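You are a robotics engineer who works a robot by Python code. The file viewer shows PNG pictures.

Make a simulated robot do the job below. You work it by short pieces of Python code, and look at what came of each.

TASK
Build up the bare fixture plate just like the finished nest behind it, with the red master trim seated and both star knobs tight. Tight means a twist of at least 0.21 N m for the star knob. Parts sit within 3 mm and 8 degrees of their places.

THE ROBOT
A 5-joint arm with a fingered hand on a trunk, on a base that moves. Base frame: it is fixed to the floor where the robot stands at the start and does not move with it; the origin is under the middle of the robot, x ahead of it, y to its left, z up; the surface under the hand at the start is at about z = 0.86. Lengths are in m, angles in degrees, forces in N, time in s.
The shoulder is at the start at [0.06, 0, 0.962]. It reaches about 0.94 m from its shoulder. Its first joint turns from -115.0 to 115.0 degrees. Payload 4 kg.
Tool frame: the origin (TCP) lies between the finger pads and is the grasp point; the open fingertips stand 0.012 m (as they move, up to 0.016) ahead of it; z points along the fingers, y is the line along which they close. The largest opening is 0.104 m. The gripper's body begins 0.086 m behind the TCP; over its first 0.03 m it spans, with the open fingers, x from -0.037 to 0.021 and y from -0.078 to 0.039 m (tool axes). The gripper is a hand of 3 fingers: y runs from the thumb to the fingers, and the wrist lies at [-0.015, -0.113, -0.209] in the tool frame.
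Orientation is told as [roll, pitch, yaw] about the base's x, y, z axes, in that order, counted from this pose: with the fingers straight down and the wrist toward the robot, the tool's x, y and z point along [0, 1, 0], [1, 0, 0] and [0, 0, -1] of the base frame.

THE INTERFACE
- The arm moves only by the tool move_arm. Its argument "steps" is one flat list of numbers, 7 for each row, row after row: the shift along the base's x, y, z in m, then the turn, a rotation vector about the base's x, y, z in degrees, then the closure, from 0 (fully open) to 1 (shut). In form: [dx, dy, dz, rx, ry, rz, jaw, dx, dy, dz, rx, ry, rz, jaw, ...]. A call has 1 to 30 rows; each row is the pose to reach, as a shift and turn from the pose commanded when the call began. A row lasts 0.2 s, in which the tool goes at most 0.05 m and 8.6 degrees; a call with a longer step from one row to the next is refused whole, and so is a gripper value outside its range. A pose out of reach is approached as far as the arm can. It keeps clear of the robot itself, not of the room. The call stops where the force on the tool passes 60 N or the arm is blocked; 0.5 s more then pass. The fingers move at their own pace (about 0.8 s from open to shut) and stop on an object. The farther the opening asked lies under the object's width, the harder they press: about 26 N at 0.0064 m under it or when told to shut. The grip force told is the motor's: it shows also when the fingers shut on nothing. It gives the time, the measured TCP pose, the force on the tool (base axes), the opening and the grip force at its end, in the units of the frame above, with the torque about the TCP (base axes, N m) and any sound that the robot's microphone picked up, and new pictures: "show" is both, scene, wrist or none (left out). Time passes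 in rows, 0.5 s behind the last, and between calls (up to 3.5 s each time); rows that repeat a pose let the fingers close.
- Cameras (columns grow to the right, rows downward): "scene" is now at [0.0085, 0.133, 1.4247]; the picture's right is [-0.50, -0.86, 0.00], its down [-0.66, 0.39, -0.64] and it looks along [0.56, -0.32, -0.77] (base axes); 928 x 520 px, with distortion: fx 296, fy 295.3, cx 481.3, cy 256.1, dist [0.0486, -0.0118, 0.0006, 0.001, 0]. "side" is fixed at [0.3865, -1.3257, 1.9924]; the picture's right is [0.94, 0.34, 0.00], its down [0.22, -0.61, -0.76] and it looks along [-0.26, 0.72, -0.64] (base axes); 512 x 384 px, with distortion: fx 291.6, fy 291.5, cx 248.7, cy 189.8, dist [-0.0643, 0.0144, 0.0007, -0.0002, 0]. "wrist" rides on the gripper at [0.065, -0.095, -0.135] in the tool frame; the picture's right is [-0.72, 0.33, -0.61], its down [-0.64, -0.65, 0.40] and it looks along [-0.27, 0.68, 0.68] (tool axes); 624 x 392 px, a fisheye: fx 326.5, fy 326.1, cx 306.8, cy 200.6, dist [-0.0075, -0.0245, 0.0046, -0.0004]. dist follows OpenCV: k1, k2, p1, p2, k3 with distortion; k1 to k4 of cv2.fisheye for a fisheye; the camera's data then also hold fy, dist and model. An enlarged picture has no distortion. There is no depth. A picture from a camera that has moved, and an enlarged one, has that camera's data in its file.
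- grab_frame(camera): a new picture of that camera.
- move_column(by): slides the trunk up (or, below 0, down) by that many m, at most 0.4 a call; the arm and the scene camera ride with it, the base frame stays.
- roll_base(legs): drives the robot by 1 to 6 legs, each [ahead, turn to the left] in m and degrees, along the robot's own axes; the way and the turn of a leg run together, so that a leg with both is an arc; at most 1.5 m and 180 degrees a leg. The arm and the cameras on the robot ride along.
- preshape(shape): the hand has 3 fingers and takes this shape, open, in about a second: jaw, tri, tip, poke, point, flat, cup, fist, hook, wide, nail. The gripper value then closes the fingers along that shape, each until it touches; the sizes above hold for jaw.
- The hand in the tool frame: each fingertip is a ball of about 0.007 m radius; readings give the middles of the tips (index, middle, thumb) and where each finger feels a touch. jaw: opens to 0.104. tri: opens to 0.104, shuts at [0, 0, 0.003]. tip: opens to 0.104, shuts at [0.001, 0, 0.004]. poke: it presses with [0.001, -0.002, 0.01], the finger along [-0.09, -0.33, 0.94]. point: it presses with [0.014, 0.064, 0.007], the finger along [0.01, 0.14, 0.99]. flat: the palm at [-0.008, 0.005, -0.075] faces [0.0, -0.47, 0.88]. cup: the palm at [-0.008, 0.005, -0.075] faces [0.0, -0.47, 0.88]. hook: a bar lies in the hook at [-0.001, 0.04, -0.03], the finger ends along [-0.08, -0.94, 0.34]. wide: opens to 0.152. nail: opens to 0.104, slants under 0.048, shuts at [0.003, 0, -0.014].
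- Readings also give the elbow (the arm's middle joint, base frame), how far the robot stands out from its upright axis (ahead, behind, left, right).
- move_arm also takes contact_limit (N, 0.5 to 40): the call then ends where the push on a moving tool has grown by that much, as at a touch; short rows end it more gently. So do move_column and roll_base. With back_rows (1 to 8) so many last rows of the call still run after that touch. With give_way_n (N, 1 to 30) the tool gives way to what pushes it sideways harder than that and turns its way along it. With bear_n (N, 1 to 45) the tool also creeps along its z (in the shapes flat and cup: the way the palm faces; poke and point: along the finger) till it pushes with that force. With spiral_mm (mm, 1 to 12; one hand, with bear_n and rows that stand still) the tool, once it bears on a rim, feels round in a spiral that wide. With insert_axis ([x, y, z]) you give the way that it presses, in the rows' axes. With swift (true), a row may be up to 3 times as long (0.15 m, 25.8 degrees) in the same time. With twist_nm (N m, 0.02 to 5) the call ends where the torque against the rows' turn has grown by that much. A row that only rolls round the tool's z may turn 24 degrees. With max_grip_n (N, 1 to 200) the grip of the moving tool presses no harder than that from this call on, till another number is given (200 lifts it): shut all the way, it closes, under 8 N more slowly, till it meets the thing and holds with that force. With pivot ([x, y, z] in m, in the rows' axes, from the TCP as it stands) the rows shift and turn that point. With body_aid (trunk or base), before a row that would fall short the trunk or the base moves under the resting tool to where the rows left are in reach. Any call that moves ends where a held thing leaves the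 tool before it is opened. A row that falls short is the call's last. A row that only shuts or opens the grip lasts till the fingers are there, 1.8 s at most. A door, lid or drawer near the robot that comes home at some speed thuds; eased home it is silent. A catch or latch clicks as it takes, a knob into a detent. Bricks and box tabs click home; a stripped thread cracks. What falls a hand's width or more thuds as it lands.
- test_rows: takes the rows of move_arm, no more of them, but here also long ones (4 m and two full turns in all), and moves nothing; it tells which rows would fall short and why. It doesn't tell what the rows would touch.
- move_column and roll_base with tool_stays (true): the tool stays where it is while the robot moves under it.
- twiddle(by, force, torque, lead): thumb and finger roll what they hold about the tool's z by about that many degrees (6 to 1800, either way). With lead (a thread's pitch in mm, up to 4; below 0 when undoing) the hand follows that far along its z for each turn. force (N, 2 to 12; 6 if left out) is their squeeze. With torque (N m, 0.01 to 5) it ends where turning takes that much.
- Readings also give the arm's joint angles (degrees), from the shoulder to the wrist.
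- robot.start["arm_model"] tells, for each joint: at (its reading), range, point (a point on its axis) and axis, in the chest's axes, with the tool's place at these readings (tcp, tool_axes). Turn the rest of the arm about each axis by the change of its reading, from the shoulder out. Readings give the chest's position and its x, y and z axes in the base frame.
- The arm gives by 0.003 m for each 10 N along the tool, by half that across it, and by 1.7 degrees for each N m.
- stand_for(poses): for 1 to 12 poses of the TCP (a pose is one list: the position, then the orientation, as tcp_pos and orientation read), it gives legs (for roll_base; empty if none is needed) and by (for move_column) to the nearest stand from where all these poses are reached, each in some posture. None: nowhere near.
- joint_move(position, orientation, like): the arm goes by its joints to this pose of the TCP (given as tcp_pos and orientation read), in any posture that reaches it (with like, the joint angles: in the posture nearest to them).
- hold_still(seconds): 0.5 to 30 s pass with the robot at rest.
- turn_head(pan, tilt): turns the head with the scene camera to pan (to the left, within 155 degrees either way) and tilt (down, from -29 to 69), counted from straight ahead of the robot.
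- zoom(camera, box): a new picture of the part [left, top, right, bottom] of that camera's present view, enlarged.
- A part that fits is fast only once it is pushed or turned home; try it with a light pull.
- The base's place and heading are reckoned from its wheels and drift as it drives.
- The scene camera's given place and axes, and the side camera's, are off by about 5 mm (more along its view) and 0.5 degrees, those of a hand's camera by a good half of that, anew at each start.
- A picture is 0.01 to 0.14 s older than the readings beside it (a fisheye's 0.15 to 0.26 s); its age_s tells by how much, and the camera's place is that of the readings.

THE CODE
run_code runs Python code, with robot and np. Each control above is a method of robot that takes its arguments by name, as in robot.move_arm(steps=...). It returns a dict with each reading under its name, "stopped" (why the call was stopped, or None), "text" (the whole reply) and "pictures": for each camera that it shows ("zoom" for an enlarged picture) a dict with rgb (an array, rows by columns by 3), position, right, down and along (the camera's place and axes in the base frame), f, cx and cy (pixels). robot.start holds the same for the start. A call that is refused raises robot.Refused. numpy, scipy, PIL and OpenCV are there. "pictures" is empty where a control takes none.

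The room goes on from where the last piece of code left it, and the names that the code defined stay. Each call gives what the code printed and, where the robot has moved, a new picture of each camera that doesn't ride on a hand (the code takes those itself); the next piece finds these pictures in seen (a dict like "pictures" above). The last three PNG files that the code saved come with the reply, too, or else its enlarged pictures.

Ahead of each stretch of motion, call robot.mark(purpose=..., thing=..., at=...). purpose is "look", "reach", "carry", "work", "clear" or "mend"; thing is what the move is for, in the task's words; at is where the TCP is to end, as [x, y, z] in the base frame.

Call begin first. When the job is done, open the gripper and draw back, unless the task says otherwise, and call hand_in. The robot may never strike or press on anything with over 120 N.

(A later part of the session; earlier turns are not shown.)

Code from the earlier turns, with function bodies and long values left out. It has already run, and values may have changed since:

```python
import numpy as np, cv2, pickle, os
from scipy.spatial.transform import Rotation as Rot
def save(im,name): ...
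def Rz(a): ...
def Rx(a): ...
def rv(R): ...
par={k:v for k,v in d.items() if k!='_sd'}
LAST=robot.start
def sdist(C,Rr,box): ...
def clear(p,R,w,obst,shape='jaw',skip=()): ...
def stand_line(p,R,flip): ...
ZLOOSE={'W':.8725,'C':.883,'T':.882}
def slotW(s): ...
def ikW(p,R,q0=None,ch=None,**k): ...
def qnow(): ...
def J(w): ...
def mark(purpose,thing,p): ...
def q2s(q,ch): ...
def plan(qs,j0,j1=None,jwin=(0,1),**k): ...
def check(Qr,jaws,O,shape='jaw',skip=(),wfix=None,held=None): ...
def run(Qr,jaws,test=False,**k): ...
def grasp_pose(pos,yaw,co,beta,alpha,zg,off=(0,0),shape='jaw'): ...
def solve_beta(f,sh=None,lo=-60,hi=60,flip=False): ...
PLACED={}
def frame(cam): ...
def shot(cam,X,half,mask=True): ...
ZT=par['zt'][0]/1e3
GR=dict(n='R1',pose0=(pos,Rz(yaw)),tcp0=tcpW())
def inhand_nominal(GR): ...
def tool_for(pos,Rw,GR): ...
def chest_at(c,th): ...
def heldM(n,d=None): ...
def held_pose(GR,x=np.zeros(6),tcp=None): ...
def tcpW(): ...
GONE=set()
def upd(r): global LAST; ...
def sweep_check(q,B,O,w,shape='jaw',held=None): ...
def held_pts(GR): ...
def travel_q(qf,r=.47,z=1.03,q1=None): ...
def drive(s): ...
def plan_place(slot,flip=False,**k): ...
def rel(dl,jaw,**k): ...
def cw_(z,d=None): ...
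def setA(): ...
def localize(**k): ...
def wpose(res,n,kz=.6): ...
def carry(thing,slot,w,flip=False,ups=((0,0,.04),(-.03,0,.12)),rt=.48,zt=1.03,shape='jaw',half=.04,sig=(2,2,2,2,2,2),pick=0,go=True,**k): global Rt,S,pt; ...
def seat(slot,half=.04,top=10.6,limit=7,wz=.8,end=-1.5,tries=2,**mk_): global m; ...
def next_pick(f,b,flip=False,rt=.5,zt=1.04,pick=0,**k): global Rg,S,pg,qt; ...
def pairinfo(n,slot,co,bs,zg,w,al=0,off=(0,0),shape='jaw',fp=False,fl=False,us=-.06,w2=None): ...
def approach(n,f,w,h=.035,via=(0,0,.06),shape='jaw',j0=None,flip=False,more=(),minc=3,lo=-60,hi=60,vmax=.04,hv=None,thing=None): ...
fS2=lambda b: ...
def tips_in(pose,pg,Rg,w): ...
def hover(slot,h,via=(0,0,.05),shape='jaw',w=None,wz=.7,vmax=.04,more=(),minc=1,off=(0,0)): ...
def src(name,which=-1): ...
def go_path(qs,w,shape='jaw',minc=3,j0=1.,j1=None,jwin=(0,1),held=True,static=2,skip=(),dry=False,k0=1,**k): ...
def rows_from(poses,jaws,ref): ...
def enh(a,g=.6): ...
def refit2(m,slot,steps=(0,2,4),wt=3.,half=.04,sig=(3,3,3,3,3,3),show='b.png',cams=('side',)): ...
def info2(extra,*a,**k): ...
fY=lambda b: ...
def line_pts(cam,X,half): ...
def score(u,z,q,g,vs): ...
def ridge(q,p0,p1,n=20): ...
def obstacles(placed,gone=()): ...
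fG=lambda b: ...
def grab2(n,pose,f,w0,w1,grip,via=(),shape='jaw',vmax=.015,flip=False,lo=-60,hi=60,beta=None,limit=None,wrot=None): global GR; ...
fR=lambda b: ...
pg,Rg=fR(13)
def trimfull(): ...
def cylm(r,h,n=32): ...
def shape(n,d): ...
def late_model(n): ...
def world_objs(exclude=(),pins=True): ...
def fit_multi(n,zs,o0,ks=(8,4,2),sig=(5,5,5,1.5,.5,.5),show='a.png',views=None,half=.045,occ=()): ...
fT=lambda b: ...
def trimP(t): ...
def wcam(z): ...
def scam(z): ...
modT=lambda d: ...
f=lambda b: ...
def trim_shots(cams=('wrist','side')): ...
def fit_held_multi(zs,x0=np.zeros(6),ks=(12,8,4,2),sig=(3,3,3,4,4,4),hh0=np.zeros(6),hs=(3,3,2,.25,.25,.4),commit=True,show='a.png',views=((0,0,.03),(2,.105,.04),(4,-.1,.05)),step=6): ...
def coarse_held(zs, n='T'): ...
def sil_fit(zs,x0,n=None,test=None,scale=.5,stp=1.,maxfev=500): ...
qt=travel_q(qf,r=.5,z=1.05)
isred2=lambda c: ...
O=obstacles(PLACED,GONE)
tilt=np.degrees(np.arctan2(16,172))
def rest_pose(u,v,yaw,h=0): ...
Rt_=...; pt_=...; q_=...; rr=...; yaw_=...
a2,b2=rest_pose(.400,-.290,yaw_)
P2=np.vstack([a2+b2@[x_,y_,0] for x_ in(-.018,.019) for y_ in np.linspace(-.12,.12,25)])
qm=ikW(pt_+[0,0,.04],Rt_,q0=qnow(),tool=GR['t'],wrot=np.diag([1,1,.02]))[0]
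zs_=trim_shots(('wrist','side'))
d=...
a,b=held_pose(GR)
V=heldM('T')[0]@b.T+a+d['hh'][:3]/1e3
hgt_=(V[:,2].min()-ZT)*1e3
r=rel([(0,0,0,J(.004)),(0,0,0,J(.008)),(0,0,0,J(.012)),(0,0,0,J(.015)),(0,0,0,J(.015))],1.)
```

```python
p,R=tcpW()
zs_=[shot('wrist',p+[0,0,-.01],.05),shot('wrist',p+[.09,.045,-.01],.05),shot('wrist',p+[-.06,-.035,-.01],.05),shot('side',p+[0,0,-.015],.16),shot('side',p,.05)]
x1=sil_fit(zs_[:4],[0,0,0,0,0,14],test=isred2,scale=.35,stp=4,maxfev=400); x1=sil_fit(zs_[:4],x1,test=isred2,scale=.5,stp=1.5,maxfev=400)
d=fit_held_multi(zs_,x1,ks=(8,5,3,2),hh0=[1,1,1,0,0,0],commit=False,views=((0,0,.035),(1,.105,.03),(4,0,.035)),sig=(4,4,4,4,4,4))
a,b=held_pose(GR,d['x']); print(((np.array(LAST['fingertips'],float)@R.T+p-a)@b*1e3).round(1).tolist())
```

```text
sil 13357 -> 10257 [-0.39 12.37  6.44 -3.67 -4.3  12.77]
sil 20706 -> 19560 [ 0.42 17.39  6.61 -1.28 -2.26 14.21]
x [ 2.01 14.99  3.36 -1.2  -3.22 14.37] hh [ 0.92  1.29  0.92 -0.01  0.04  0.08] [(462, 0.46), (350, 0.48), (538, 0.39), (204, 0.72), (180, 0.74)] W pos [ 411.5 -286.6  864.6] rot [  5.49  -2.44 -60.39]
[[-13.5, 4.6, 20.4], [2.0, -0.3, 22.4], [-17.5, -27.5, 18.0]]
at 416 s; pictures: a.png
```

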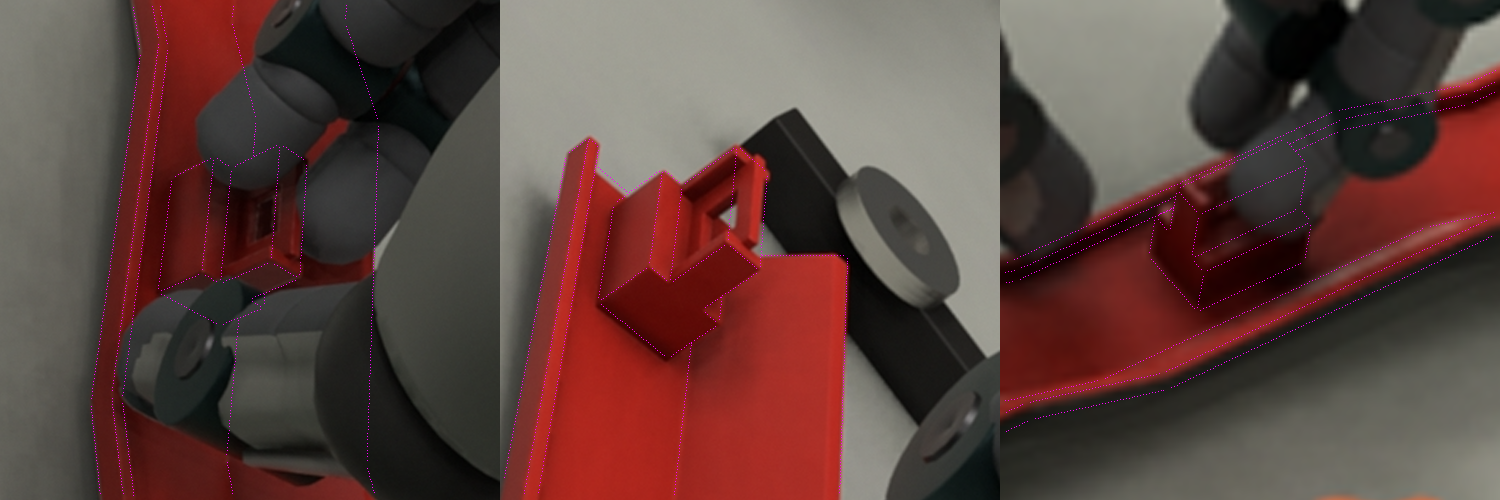

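```python
posT=np.array([.4115,-.2866,.8646]); RT=Rz(-60.4)@Rx(tilt); posT[2]=rest_pose(0,0,0)[0][2]; print(posT)
def gp3(pos,Rw,co,beta,alpha,zg,off=(0,0),shape='jaw'):
    p,R=grasp_pose(np.zeros(3),0,co,beta,alpha,zg,off,shape); return pos+Rw@p,Rw@R
ZLOOSE['T']=posT[2]; par['T']=np.array([411.5,-286.6,-60.4]); GONE.discard('T')
fT=lambda b:gp3(posT,RT,0,b,3,.0165,off=(-.0042,0),shape='tip')
for b_ in (-8,-12,-16,-20):
    W_,h_=stand_line(*fT(b_),False); r_=(W_[0]+.05)/h_[0]
    p_,R_=gp3(slotW('T')[0],Rz(slotW('T')[1]),0,b_,3,.0165,off=(-.0042,0),shape='tip'); W2_,h2_=stand_line(p_,R_,False); r2_=(W2_[0]+.05)/h2_[0]
    print(b_,'pick az %.1f v %.2f r %.2f'%(np.degrees(np.arctan2(h_[1],h_[0])),W_[1]-r_*h_[1],r_),'place az %.1f v %.2f r %.2f'%(np.degrees(np.arctan2(h2_[1],h2_[0])),W2_[1]-r2_*h2_[1],r2_),clear(p_,R_,.003,obstacles(PLACED,('T',)),'tip'),clear(p_,R_,.012,obstacles(PLACED,('T',)),'tip')[:2])
s=next_pick(fT,-12,rng=(.45,.62),nlegs=(1,2),margin=.02,umax=0.,q1lim=(-85,100),rt=.5,zt=1.02)
```

```text
[ 0.4115 -0.2866  0.864 ]
-8 pick az -45.1 v 0.14 r 0.48 place az 8.7 v -0.06 r 0.31 [(np.float64(4.1), 'S3'), (np.float64(11.9), 'G5'), (np.float64(16.8), 'G6'), (np.float64(32.4), 'R1')] [(np.float64(1.6), 'S3'), (np.float64(11.9), 'G5')]
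-12 pick az -40.9 v 0.07 r 0.44 place az 13.2 v -0.10 r 0.31 [(np.float64(4.1), 'S3'), (np.float64(10.3), 'G5'), (np.float64(17.8), 'G6'), (np.float64(29.7), 'R1')] [(np.float64(1.6), 'S3'), (np.float64(10.3), 'G5')]
-16 pick az -37.0 v 0.02 r 0.40 place az 17.5 v -0.14 r 0.32 [(np.float64(4.1), 'S3'), (np.float64(8.5), 'G5'), (np.float64(18.3), 'G6'), (np.float64(27.1), 'R1')] [(np.float64(1.6), 'S3'), (np.float64(8.5), 'G5')]
-20 pick az -33.4 v -0.02 r 0.37 place az 21.5 v -0.18 r 0.32 [(np.float64(4.1), 'S3'), (np.float64(6.7), 'G5'), (np.float64(18.8), 'G6'), (np.float64(24.5), 'R1')] [(np.float64(1.6), 'S3'), (np.float64(6.7), 'G5')]
0 cost 0.98 legs [[-0.581, -24.641]] end [ -0.183   0.251 -94.767] r 0.619 q1 -54 clear 0.108
1 cost 1.01 legs [[-0.526, -39.855]] end [  -0.107    0.196 -109.981] r 0.539 q1 -69 clear 0.054
2 cost 1.05 legs [[-0.191, -18.649], [-0.349, -0.995]] end [ -0.146   0.216 -89.77 ] r 0.564 q1 -49 clear 0.070
pick q [-53.9  60.3  66.7  10.   25.9]
sweep clearance (np.float64(115.9), 'T') tcp u 0.21..0.38 v -0.46..-0.11 z 1.020
at 416 s; pictures: none, as the robot has not moved
```

```python
s=next_pick(fT,-14,rng=(.45,.58),nlegs=(1,),margin=.02,umax=0.,q1lim=(-85,100),rt=.5,zt=1.02,thlim=(-100,0))
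mark('mend','red master trim',pg)
p,R=tcpW(); qa=ikW(p+[0,0,.012],R,q0=qnow())[0]; qb=ikW(p+[0,0,.05],R,q0=qnow())[0]
Qr,js=plan([qa,qb,qt],J(.015),J(.104),jwin=(.45,1),vmax=.035); c,lim=check(Qr[2:],js[2:],obstacles(PLACED,GONE),'jaw',skip=('T',)); assert c>10 and not lim
r=run(Qr,js)
r=upd(robot.preshape(shape='tip'))
r=drive(s); localize()
ZT_=[shot('scene',posT+RT@[0,dy,.008],.06) for dy in (.08,-.08)]+[shot('side',posT+RT@[0,dy,.008],.08) for dy in (.08,-.08)]; ZT_=[z for z in ZT_ if z is not None]
rv0=rv(RT@Rz(-60.4).T)
oT=fit_multi('T',ZT_,[*(posT[:2]*1e3),-60.4,posT[2]*1e3,rv0[0],rv0[1]],ks=(10,6,3,2),sig=(5,5,5,.5,.3,.3),half=.07,views=[(z,posT+RT@[0,dy,.008]) for z,dy in zip(ZT_,(.08,-.08,.08,-.08))])
```

```text
0 cost 0.93 legs [[-0.535, -25.97]] end [ -0.171   0.207 -96.095] r 0.580 q1 -57 clear 0.096
pick q [-57.2  54.4  79.2   2.7  28.6]
sweep clearance (np.float64(114.4), 'T') tcp u 0.23..0.39 v -0.44..-0.14 z 1.020
rows 9 min clearance (np.float64(61.5), 'K2', 0)  q end [-57.2   9.4 129.5  -2.6  28.6]
t 419.1 W [ 406.1 -460.2 1019.9] ori [ 19.4  -2.7 -35.7] F(W) [ 1.2  0.7 -0.1] M [-0.01, 0.0, 0.01] w 0.0958 g 0.0 q [-57.1   9.2 129.5  -2.3  29. ] chest z 1.1206 stopped None
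    fingertips: [[0.0053, 0.0576, 0.003], [-0.0115, 0.0588, 0.0038], [-0.0001, -0.0591, 0.0026]]
t 425.0 stopped None planned [ -0.171   0.207 -96.095] odo [ -0.17    0.207 -96.205]
base [ -0.172   0.209 -95.937] odometry error [-2.38  2.56  0.27] chamfer 0.36 n 2708 med 0.25
T [ 411.12 -286.48  -60.41  864.53    2.86   -4.68] sd [0.03 0.03 0.02 0.03 0.05 0.04] [(482, 0.21), (326, 0.2), (275, 0.96), (302, 0.86)]
at 425 s; pictures: scene, side, b.png, a.png
```

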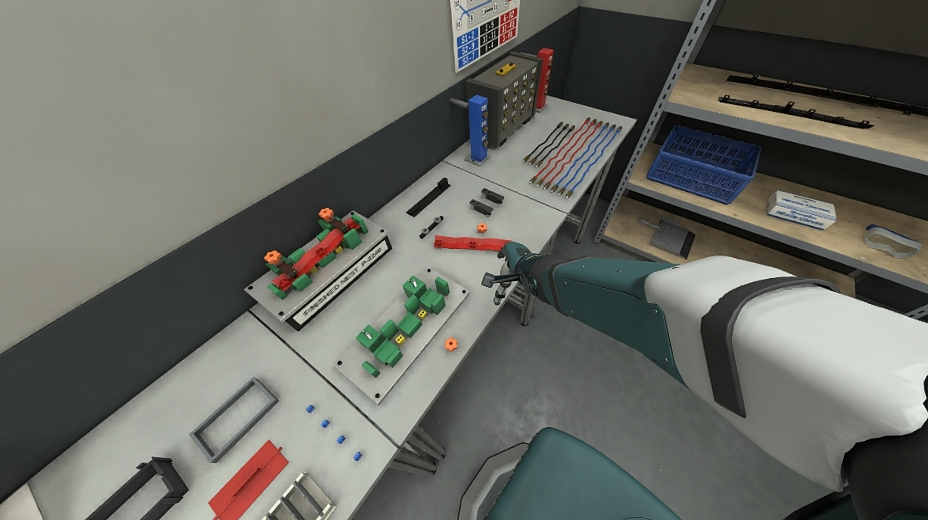

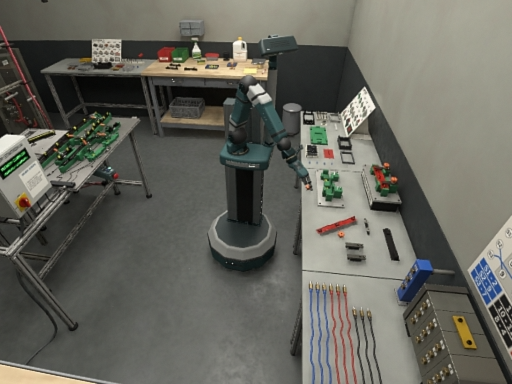

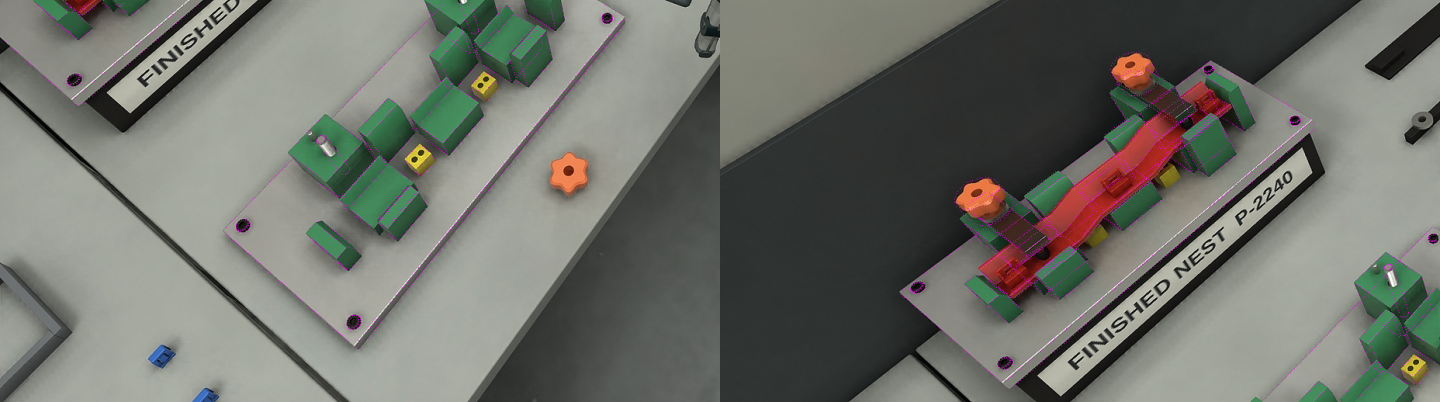

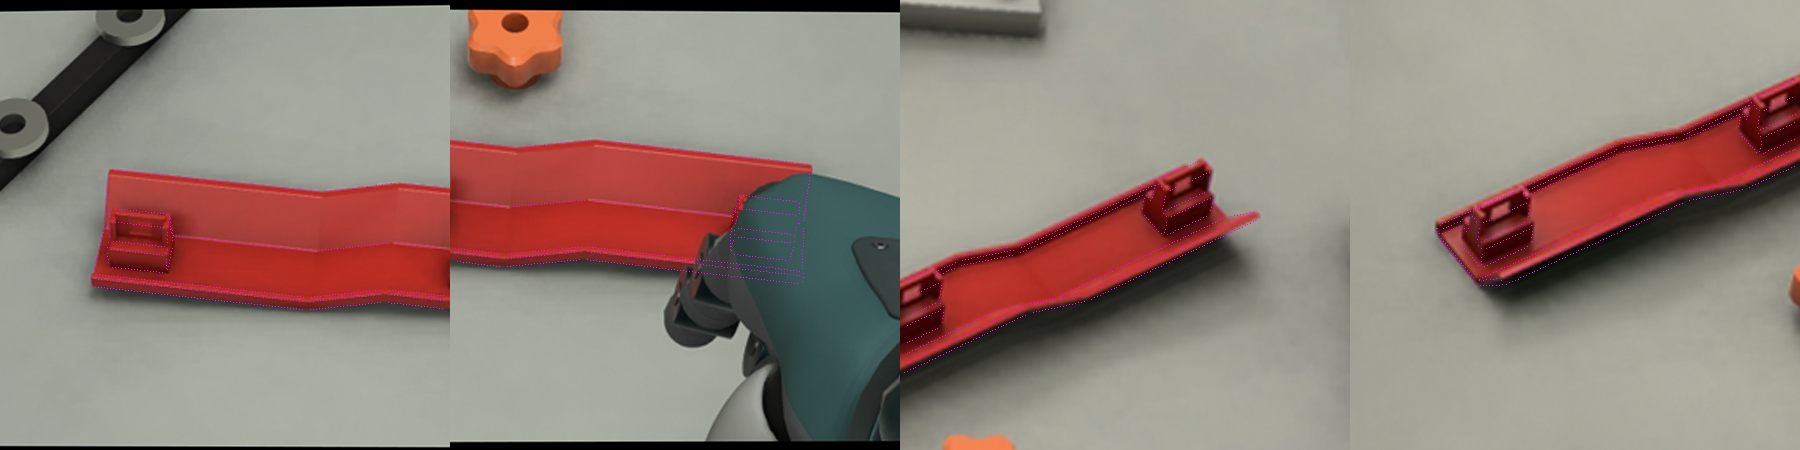

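```python
posT=np.array([oT[0],oT[1],oT[3]])/1e3; RT=Rot.from_rotvec([oT[4],oT[5],0],degrees=True).as_matrix()@Rz(oT[2]); par['T']=np.array([oT[0],oT[1],oT[2]])
fT=lambda b:gp3(posT,RT,0,b,4,.0173,off=(-.0042,0),shape='tip')
r=approach('T',fT,.014,h=.024,via=(-.02,.02,.05),shape='tip',j0=0)
GR=dict(n='T',pose0=(posT,RT),tcp0=tcpW()); GR['t'],GR['R']=inhand_nominal(GR)
zs_=trim_shots(('wrist',))
x1=sil_fit(zs_,[0,0,0,0,0,0],test=isred2,scale=.4,stp=1.5,maxfev=300)
d=fit_held_multi(zs_,x1,ks=(6,4,3,2),commit=False,views=((0,0,.03),(2,.105,.03),(4,-.1,.04)),sig=(3,3,3,1,1,1))
a,b=held_pose(GR,d['x']); print((a-posT)*1e3,rv(b@RT.T))
```

```text
rows 10 min clearance (np.float64(14.9), 'T', 9)  q end [-57.2  51.8  80.    3.6  29. ]
beta -14.4 q [-57.2  54.4  79.5   1.5  29. ] at grasp [(np.float64(13.2), 'table'), (np.float64(22.7), 'K2'), (np.float64(95.3), 'C1'), (np.float64(102.5), 'stands')]
t 427.5 W [ 407.3 -283.9  906.3] ori [ 19.8  -3.6 -61.5] F(W) [1.2 0.2 0.6] M [0.03, 0.0, -0.02] w 0.0141 g 0.1 q [-57.3  51.9  80.1   3.4  28.7] chest z 1.1206 stopped None
    mean force: [-0.19, -0.76, -0.43] | fingertips: [[0.0007, 0.0127, 0.0043], [-0.0088, -0.0033, -0.0465], [-0.0004, -0.0154, 0.0035]]
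sil 27739 -> 23845 [-0.76  1.16  0.42 -0.05 -0.9   0.83]
x [-2.34 -0.41 -1.97 -0.76 -0.03  0.16] hh [-0. -0. -0.  0. -0.  0.] [(561, 0.19), (756, 0.22), (502, 0.3), (558, 0.24), (386, 0.23)] W pos [ 408.6 -287.9  865.6] rot [  4.68  -3.34 -60.74]
[-2.5411 -1.4021  1.0857] [-0.5846 -0.3084 -0.4061]
at 427 s; pictures: scene, side, a.png
```

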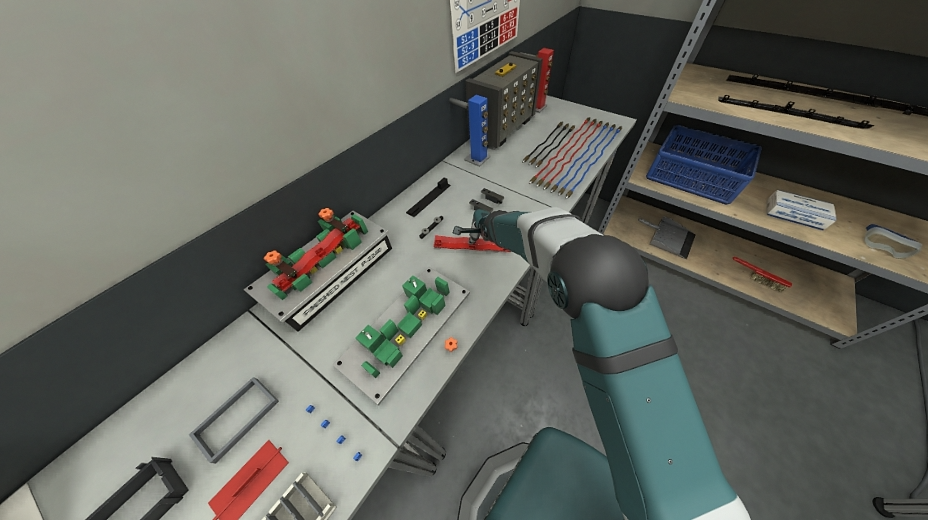

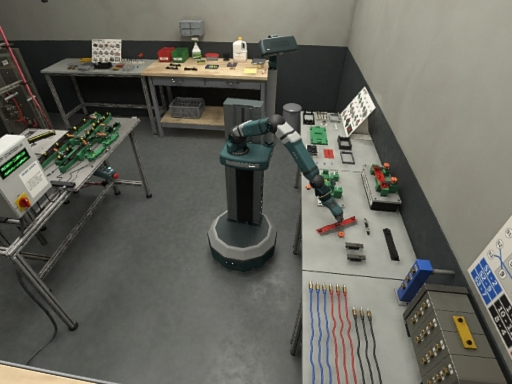

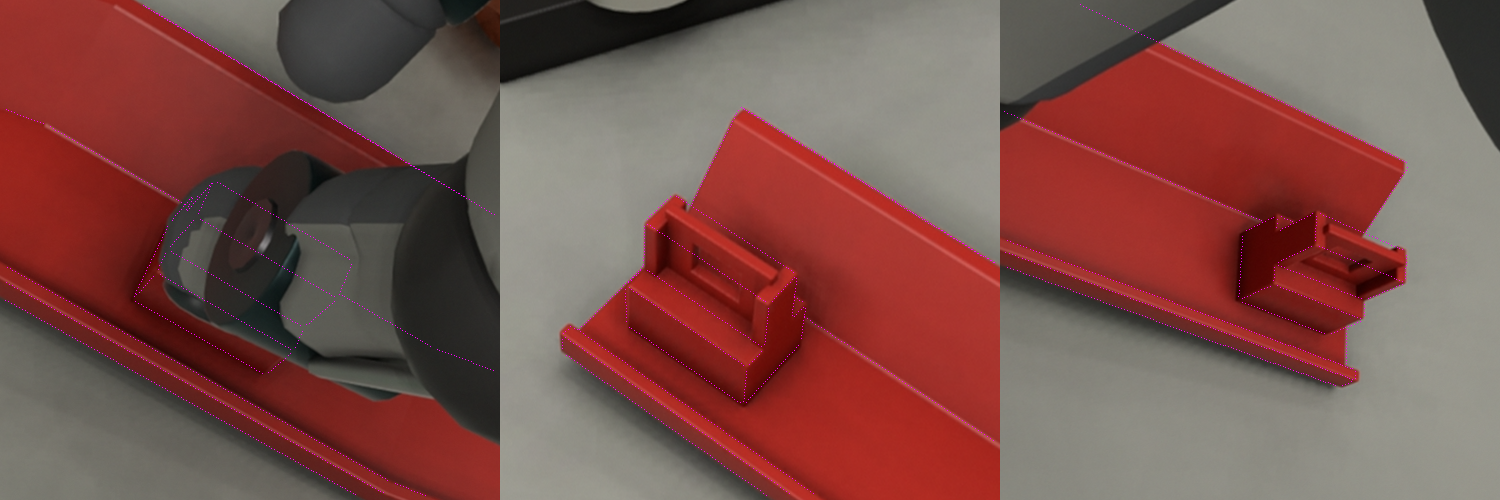

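```python
posR,RR=a.copy(),b.copy(); f=lambda b_:gp3(posR,RR,0,b_,4,.0173,off=(-.0038,0),shape='tip')
bb=solve_beta(f); pg,Rg=f(bb); qg=ikW(pg,Rg,q0=qnow())[0]
Qr,js=plan([ikW(pg+[0,0,.017],Rg,q0=qnow())[0],qg],J(.014),vmax=.01,ease=1.5); Qr=np.vstack([Qr,qg]); js=np.r_[js,js[-1]]
r=run(Qr,js,contact_limit=3)
GR=dict(n='T',pose0=(posR,RR),tcp0=tcpW()); GR['t'],GR['R']=inhand_nominal(GR)
zs_=trim_shots(('wrist',))
x1=sil_fit(zs_,[0,0,0,0,0,0],test=isred2,scale=.4,stp=1.,maxfev=200)
d=fit_held_multi(zs_,x1*.5,ks=(8,5,3,2),commit=True,views=((0,0,.03),(2,.105,.03),(4,-.1,.04)),sig=(3,3,3,1,1,1))
def tipsT():
    a,b=held_pose(GR); p,R=tcpW(); print('tips in part',((np.array(LAST['fingertips'],float)@R.T+p-a)@b*1e3).round(1).tolist(),'tcp',((p+R@[.0005,0,.003]-a)@b*1e3).round(1))
tipsT()
```

```text
t 428.9 W [ 402.8 -287.4  886.5] ori [ 20.2  -4.  -62.1] F(W) [0.1 0.2 1.2] M [-0.02, 0.0, -0.03] w 0.0142 g 0.0 q [-56.9  53.6  80.7   0.5  29.1] chest z 1.1206 stopped None
    fingertips: [[0.0007, 0.0127, 0.0043], [-0.0088, -0.0033, -0.0465], [-0.0004, -0.0154, 0.0035]]
sil 32054 -> 30047 [-1.49  0.82  1.47  0.24 -0.34  0.45]
x [-1.78  0.91  1.48  0.46 -0.15  0.2 ] hh [-0. -0.  0. -0. -0. -0.] [(459, 0.31), (662, 0.25), (429, 0.27), (496, 0.2), (354, 0.18)] W pos [ 407.9 -289.2  863.6] rot [  4.83  -2.82 -60.8 ]
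tips in part [[8.9, 0.1, 20.0], [-10.8, -21.8, 65.4], [-19.2, -0.7, 18.5]] tcp [-3.9 -0.2 20.3]
at 429 s; pictures: scene, side, a.png
```

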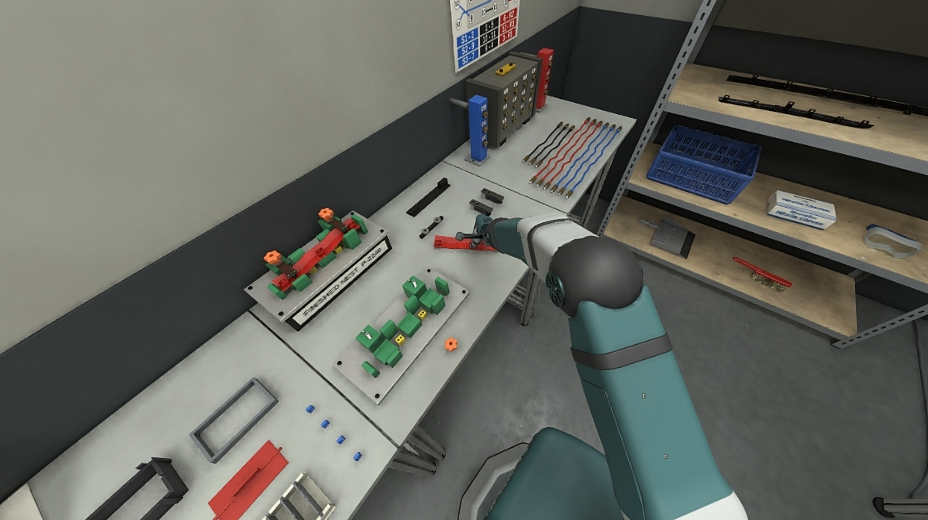

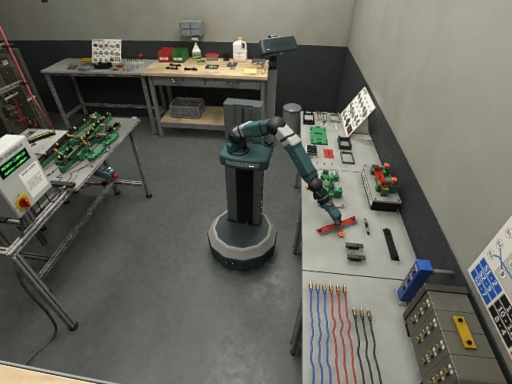

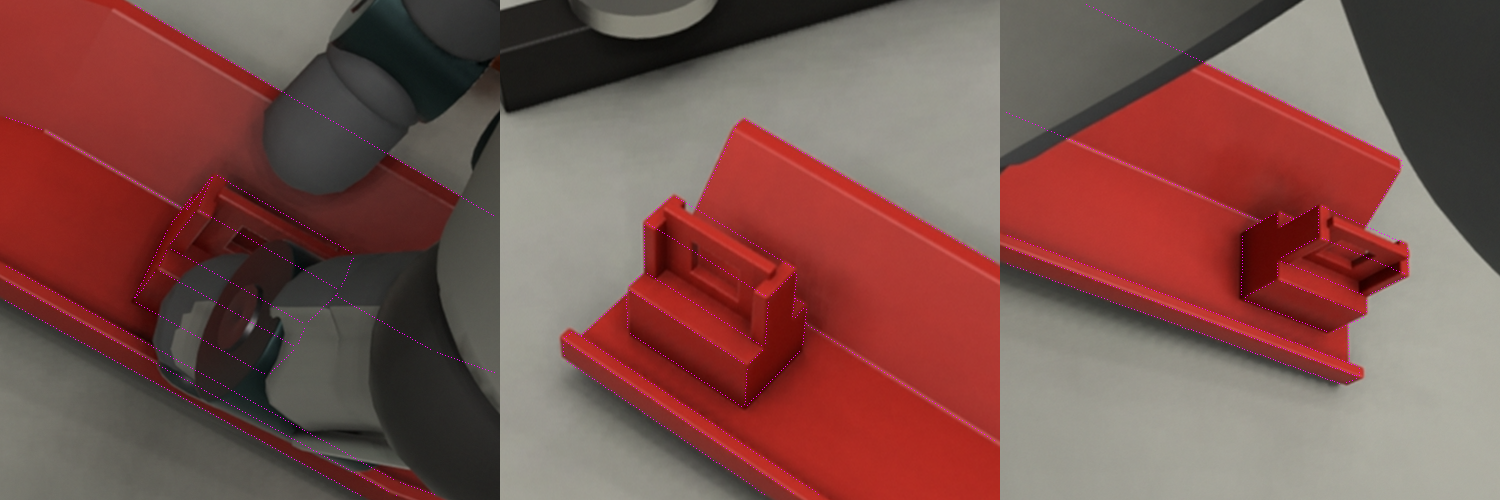

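```python
r=rel([(0,0,-1.5,J(.011)),(0,0,-3.2,J(.009)),(0,0,-3.7,J(.008)),(0,0,-3.7,J(.008)),(0,0,-3.7,1),(0,0,-3.7,1),(0,0,-3.7,1)],1.,max_grip_n=12)
zs_=trim_shots(('wrist',))
G_old=dict(GR); GR['t']=GR['t']+tcpW()[1].T@np.array([0,0,.0035])
x1=sil_fit(zs_,[0,0,0,0,0,0],test=isred2,scale=.4,stp=1.5,maxfev=300)
d=fit_held_multi(zs_,x1,ks=(8,5,3,2),commit=True,views=((0,0,.03),(2,.105,.03),(4,-.1,.04)),sig=(3,3,3,3,3,3))
tipsT(); a,b=held_pose(GR); p,R=tcpW(); print(LAST['touch'])
```

```text
t 431.0 W [ 403.8 -285.6  885.4] ori [ 20.3  -4.1 -62.2] F(W) [ 0.1 -0.5  0.1] M [-0.02, 0.0, 0.01] w 0.0083 g 12.2 q [-56.9  53.9  80.6   0.3  29.1] chest z 1.1206 stopped None
    mean force: [-0.02, -0.04, 0.14] | fingertips: [[0.0012, 0.0072, 0.0028], [-0.0088, -0.0033, -0.0566], [0.0007, -0.0048, 0.001]] | touch: [[0.001, 0.0019, 0.0023], -, [0.0014, 0.0001, 0.0024]]
sil 39847 -> 28564 [ 0.56  2.48  0.87  0.7  -0.57 -3.33]
x [-0.02  2.24  0.55  0.86  0.06 -3.6 ] hh [-0. -0.  0. -0. -0. -0.] [(505, 0.28), (671, 0.31), (469, 0.29), (507, 0.23), (332, 0.25)] W pos [ 410.3 -289.1  865.7] rot [  4.48  -3.04 -57.16]
tips in part [[1.1, -0.4, 18.1], [-15.2, -24.3, 72.0], [-11.0, -0.4, 18.9]] tcp [-6.1 -0.5 17.2]
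[[0.001, 0.0019, 0.0023], None, [0.0014, 0.0001, 0.0024]]
at 431 s; pictures: scene, side, a.png
```

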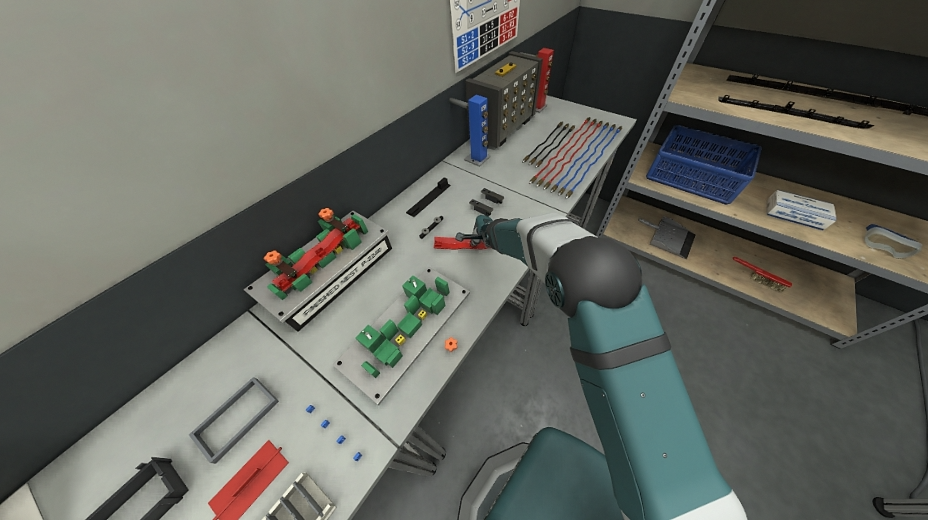

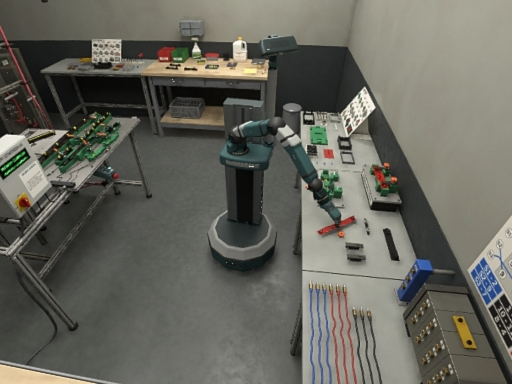

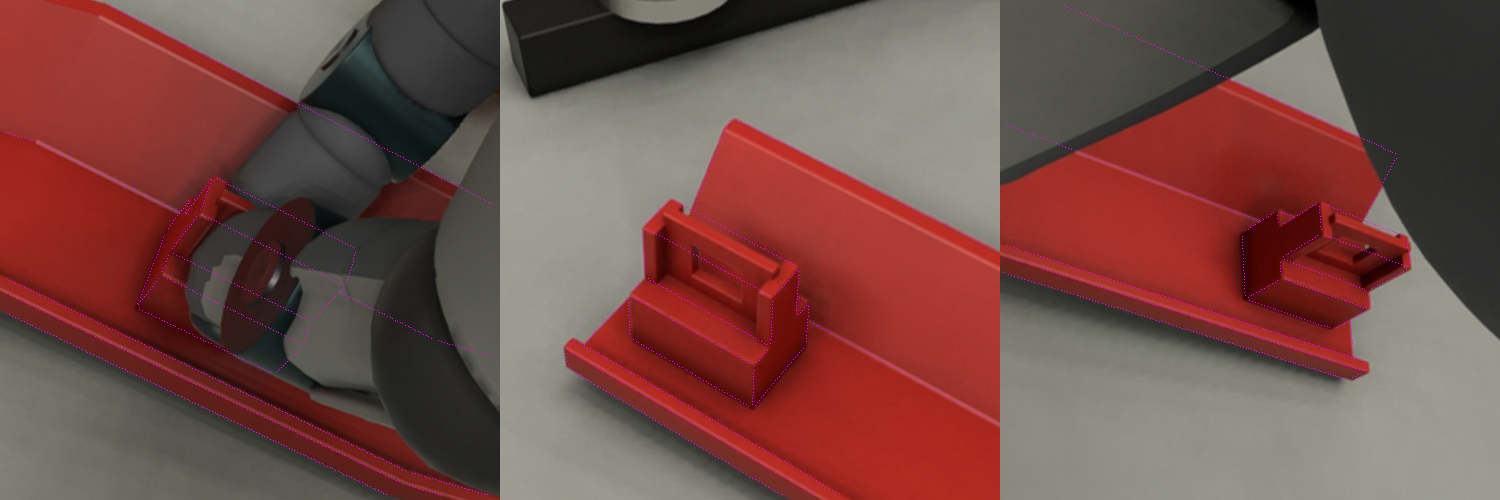

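```python
mark('carry','red master trim',tool_for(slotW('T')[0],Rz(slotW('T')[1]),GR)[0])
r=rel([(0,0,3),(0,0,8),(0,0,14),(0,0,19),(0,0,21),(0,0,21),(0,0,21)],1.)
def chk_trim(show='a.png',stp=1.5):
    zs_=trim_shots(('wrist',)); x1=sil_fit(zs_,[0,0,0,0,0,0],test=isred2,scale=.4,stp=stp,maxfev=300)
    d=fit_held_multi(zs_,x1,ks=(8,5,3,2),commit=True,views=((0,0,.03),(2,.105,.03),(4,-.1,.04)),sig=(3,3,3,3,3,3),show=show); tipsT(); return d
d=chk_trim()
```

```text
t 432.5 W [ 402.7 -286.7  905. ] ori [ 20.3  -4.  -62.3] F(W) [ 1.   0.2 -1.3] M [0.0, -0.01, 0.01] w 0.0083 g 12.0 q [-57.   51.5  81.2   2.1  29.1] chest z 1.1206 stopped None
    mean force: [-0.46, -0.05, -0.12] | fingertips: [[0.0012, 0.0072, 0.0028], [-0.0093, -0.0027, -0.0585], [0.0007, -0.0048, 0.001]] | touch: [[0.0009, 0.0021, 0.002], -, [0.0014, -0.0004, 0.0022]]
sil 35201 -> 29922 [-0.06  0.95  1.06  1.13 -1.96 -0.03]
x [-0.12  0.07 -0.04 -0.09 -1.66 -0.64] hh [ 0. -0. -0.  0. -0. -0.] [(491, 0.27), (667, 0.33), (433, 0.28), (473, 0.32), (319, 0.32)] W pos [ 408.7 -290.8  885.2] rot [  2.93  -2.28 -56.77]
tips in part [[1.1, -0.3, 18.1], [-15.0, -26.7, 73.0], [-11.1, -0.2, 18.9]] tcp [-6.1 -0.3 17.2]
at 433 s; pictures: scene, side, a.png
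```

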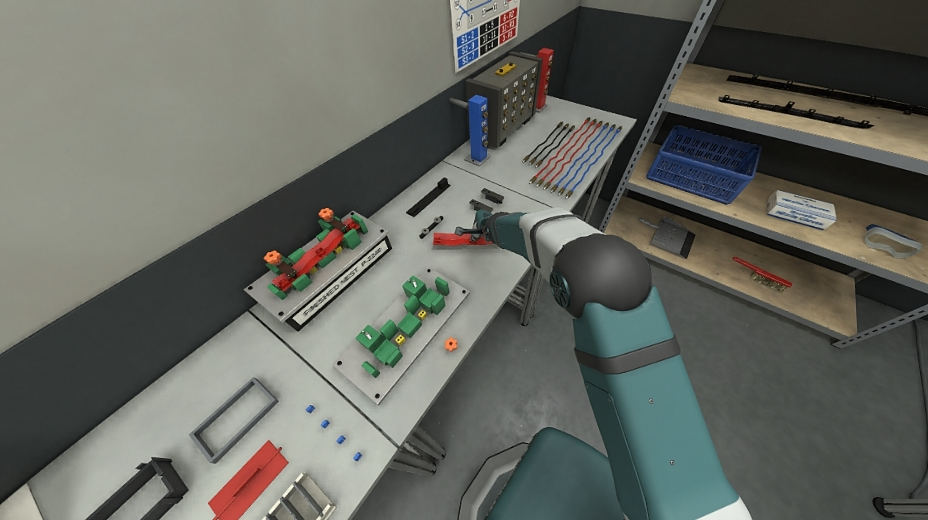

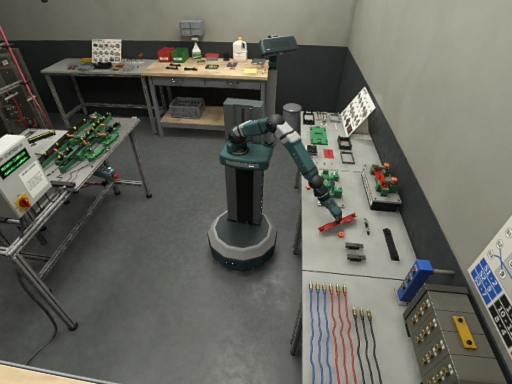

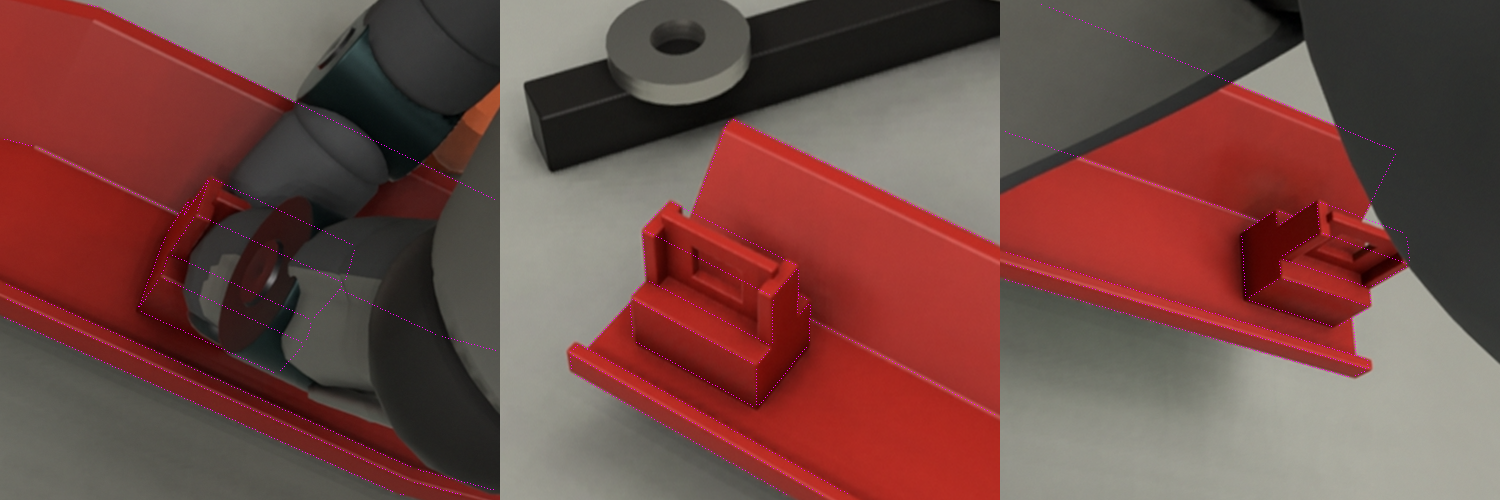

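```python
kp=dict(rng=(.38,.5),pref=lambda b,r:.0,nlegs=(1,2),margin=.02,umax=0.,q1lim=(-86,100))
S,pt,Rt=plan_place('T',False,**kp); s=S[0]; ch=chest_at(s['b'][:2],s['b'][2])
qf=ikW(pt,Rt,ch=ch,q0=np.zeros(5))[0]; rf=q2s(qf,ch)[1]; qt=travel_q(qf,r=rf,z=1.015); print(qf.round(1),qt.round(1),rf,clear(pt,Rt,.003,obstacles(PLACED,GONE|{'T'}),'tip'))
GONE.add('T')
c=sweep_check(qt,s['B'],obstacles(PLACED,GONE),.003,'tip',held=held_pts(GR)); assert c[0]>25
p,R=tcpW(); qs=[ikW(p+np.array(u),R,q0=qnow())[0] for u in ((0,0,.04),(-.005,.005,.105))]
r=go_path([*qs,qt],.003,shape='tip',minc=15,vmax=.03,wmax=3.5)
d=chk_trim(stp=2.5)
```

```text
0 cost 0.73 legs [[0.135, 11.173], [0.145, 12.588]] end [ -0.145  -0.068 -72.448] r 0.380 q1 -86 clear 0.098
1 cost 2.68 legs [[0.148, 149.556], [-0.427, 20.06]] end [-0.261 -0.211 73.406] r 0.500 q1 60 clear 0.022
[-86.   26.8 126.3 -16.8  24.6] [-86.   13.4 124.6  -1.7  24.6] 0.5246982347291543 [(np.float64(5.8), 'S3'), (np.float64(9.7), 'G5'), (np.float64(20.3), 'G6'), (np.float64(26.0), 'R1')]
sweep clearance (np.float64(64.4), 'held-G6') tcp u 0.34..0.38 v 0.03..0.08 z 1.015
rows 18 min clearance (np.float64(38.7), 'held-studR', 9)  q end [-86.   13.4 124.6  -1.8  24.6]
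t 436.8 W [ 343.5   84.3 1015.7] ori [ 16.9  -4.  -30. ] F(W) [-0.2 -0.4 -0.6] M [0.02, -0.01, -0.01] w 0.0078 g 12.2 q [-85.9  13.2 124.7  -1.8  24.9] chest z 1.1206 stopped None
    mean force: [0.1, 0.16, -0.53] | fingertips: [[0.0014, 0.005, 0.0021], [-0.0093, -0.0027, -0.0585], [0.0004, -0.0055, 0.0024]] | touch: [[0.0013, 0.0024, 0.0024], -, [0.0012, 0.0006, 0.0018]]
sil 30548 -> 28290 [ 0.37  0.2   0.72 -0.43  0.67  0.16]
x [ 0.26 -0.24  0.35 -0.71  0.69  0.07] hh [ 0. -0. -0.  0. -0.  0.] [(500, 0.29), (668, 0.26), (443, 0.25), (502, 0.3), (313, 0.36)] W pos [350.4  83.5 995.5] rot [  0.57  -1.07 -25.03]
tips in part [[-1.0, -0.5, 18.9], [-14.0, -26.5, 73.7], [-11.5, -0.4, 17.8]] tcp [-6.  -0.7 17.5]
at 437 s; pictures: scene, side, a.png
```

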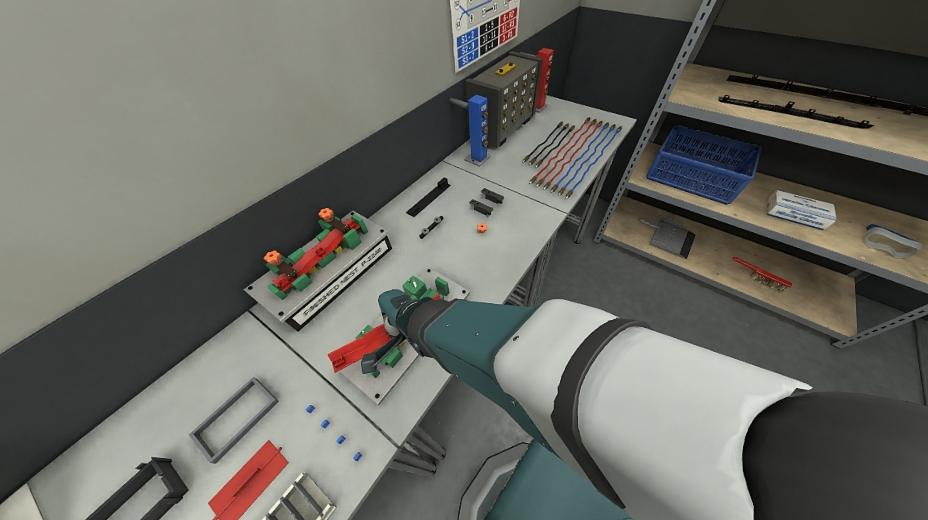

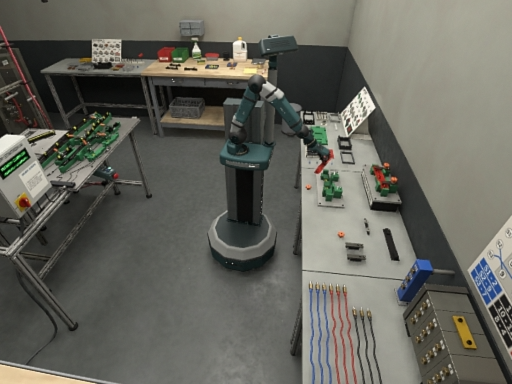

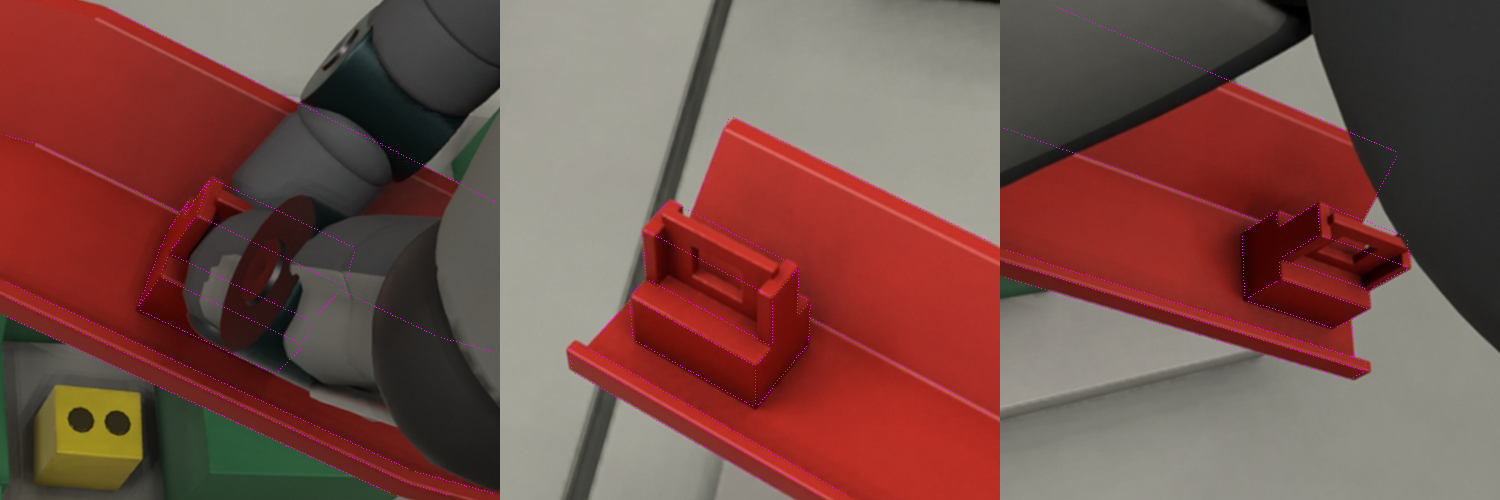

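```python
kp=dict(rng=(.36,.46),pref=lambda b,r:.0,nlegs=(1,2),margin=.02,umax=0.,q1lim=(-89,100),thlim=(-100,-50),top=2)
S,pt,Rt=plan_place('T',False,**kp); s=S[0]
c=sweep_check(qnow(),s['B'],obstacles(PLACED,GONE),.003,'tip',held=held_pts(GR)); assert c[0]>25
r=drive(s); localize(); d=chk_trim(stp=2)
ps,ys=slotW('T'); pt,Rt=tool_for(ps,Rz(ys),GR)
for w_ in ([1,1,1],[.3,1,1]): print(ikW(pt,Rt,tool=GR['t'],q0=qnow(),wrot=np.diag(w_)))
```

```text
0 cost 0.59 legs [[0.279, 20.514]] end [ -0.153  -0.067 -75.695] r 0.393 q1 -89 clear 0.099
1 cost 0.71 legs [[0.139, 10.951], [0.14, 9.563]] end [ -0.151  -0.067 -75.695] r 0.392 q1 -89 clear 0.098
sweep clearance (np.float64(66.2), 'held-studL') tcp u 0.34..0.37 v -0.00..0.08 z 1.017
t 438.8 stopped None planned [ -0.153  -0.067 -75.695] odo [ -0.154  -0.065 -75.152]
    ['touch: [[0.0009, 0.0015, 0.0025], -, [0.0009, 0.0002, 0.0023]]']
base [ -0.154  -0.065 -75.545] odometry error [ 0.04 -0.41 -0.39] chamfer 0.47 n 1341 med 0.33
sil 29696 -> 28054 [-0.54  1.45  1.21  1.13 -0.39  0.48]
x [ 0.1   0.05 -0.08  0.07 -0.48  0.18] hh [-0.  0.  0. -0. -0.  0.] [(504, 0.27), (664, 0.21), (425, 0.19), (488, 0.31), (325, 0.3)] W pos [379.3  -1.6 996.7] rot [ 0.32 -0.73 -4.66]
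tips in part [[-1.0, -0.5, 18.8], [-14.1, -27.0, 73.3], [-11.5, -0.5, 17.6]] tcp [-6.  -0.7 17.4]
(array([-88.8663,  27.8723, 123.6411, -14.5931,  23.9274]), np.float64(4.0700053583367525e-07), array([-0.4365, -0.1012, -0.3849]))
(array([-88.8929,  27.8671, 123.4988, -14.2902,  23.5185]), np.float64(6.20267879063459e-08), array([-0.7433, -0.0152, -0.0588]))
at 439 s; pictures: scene, side, b.png, a.png
```

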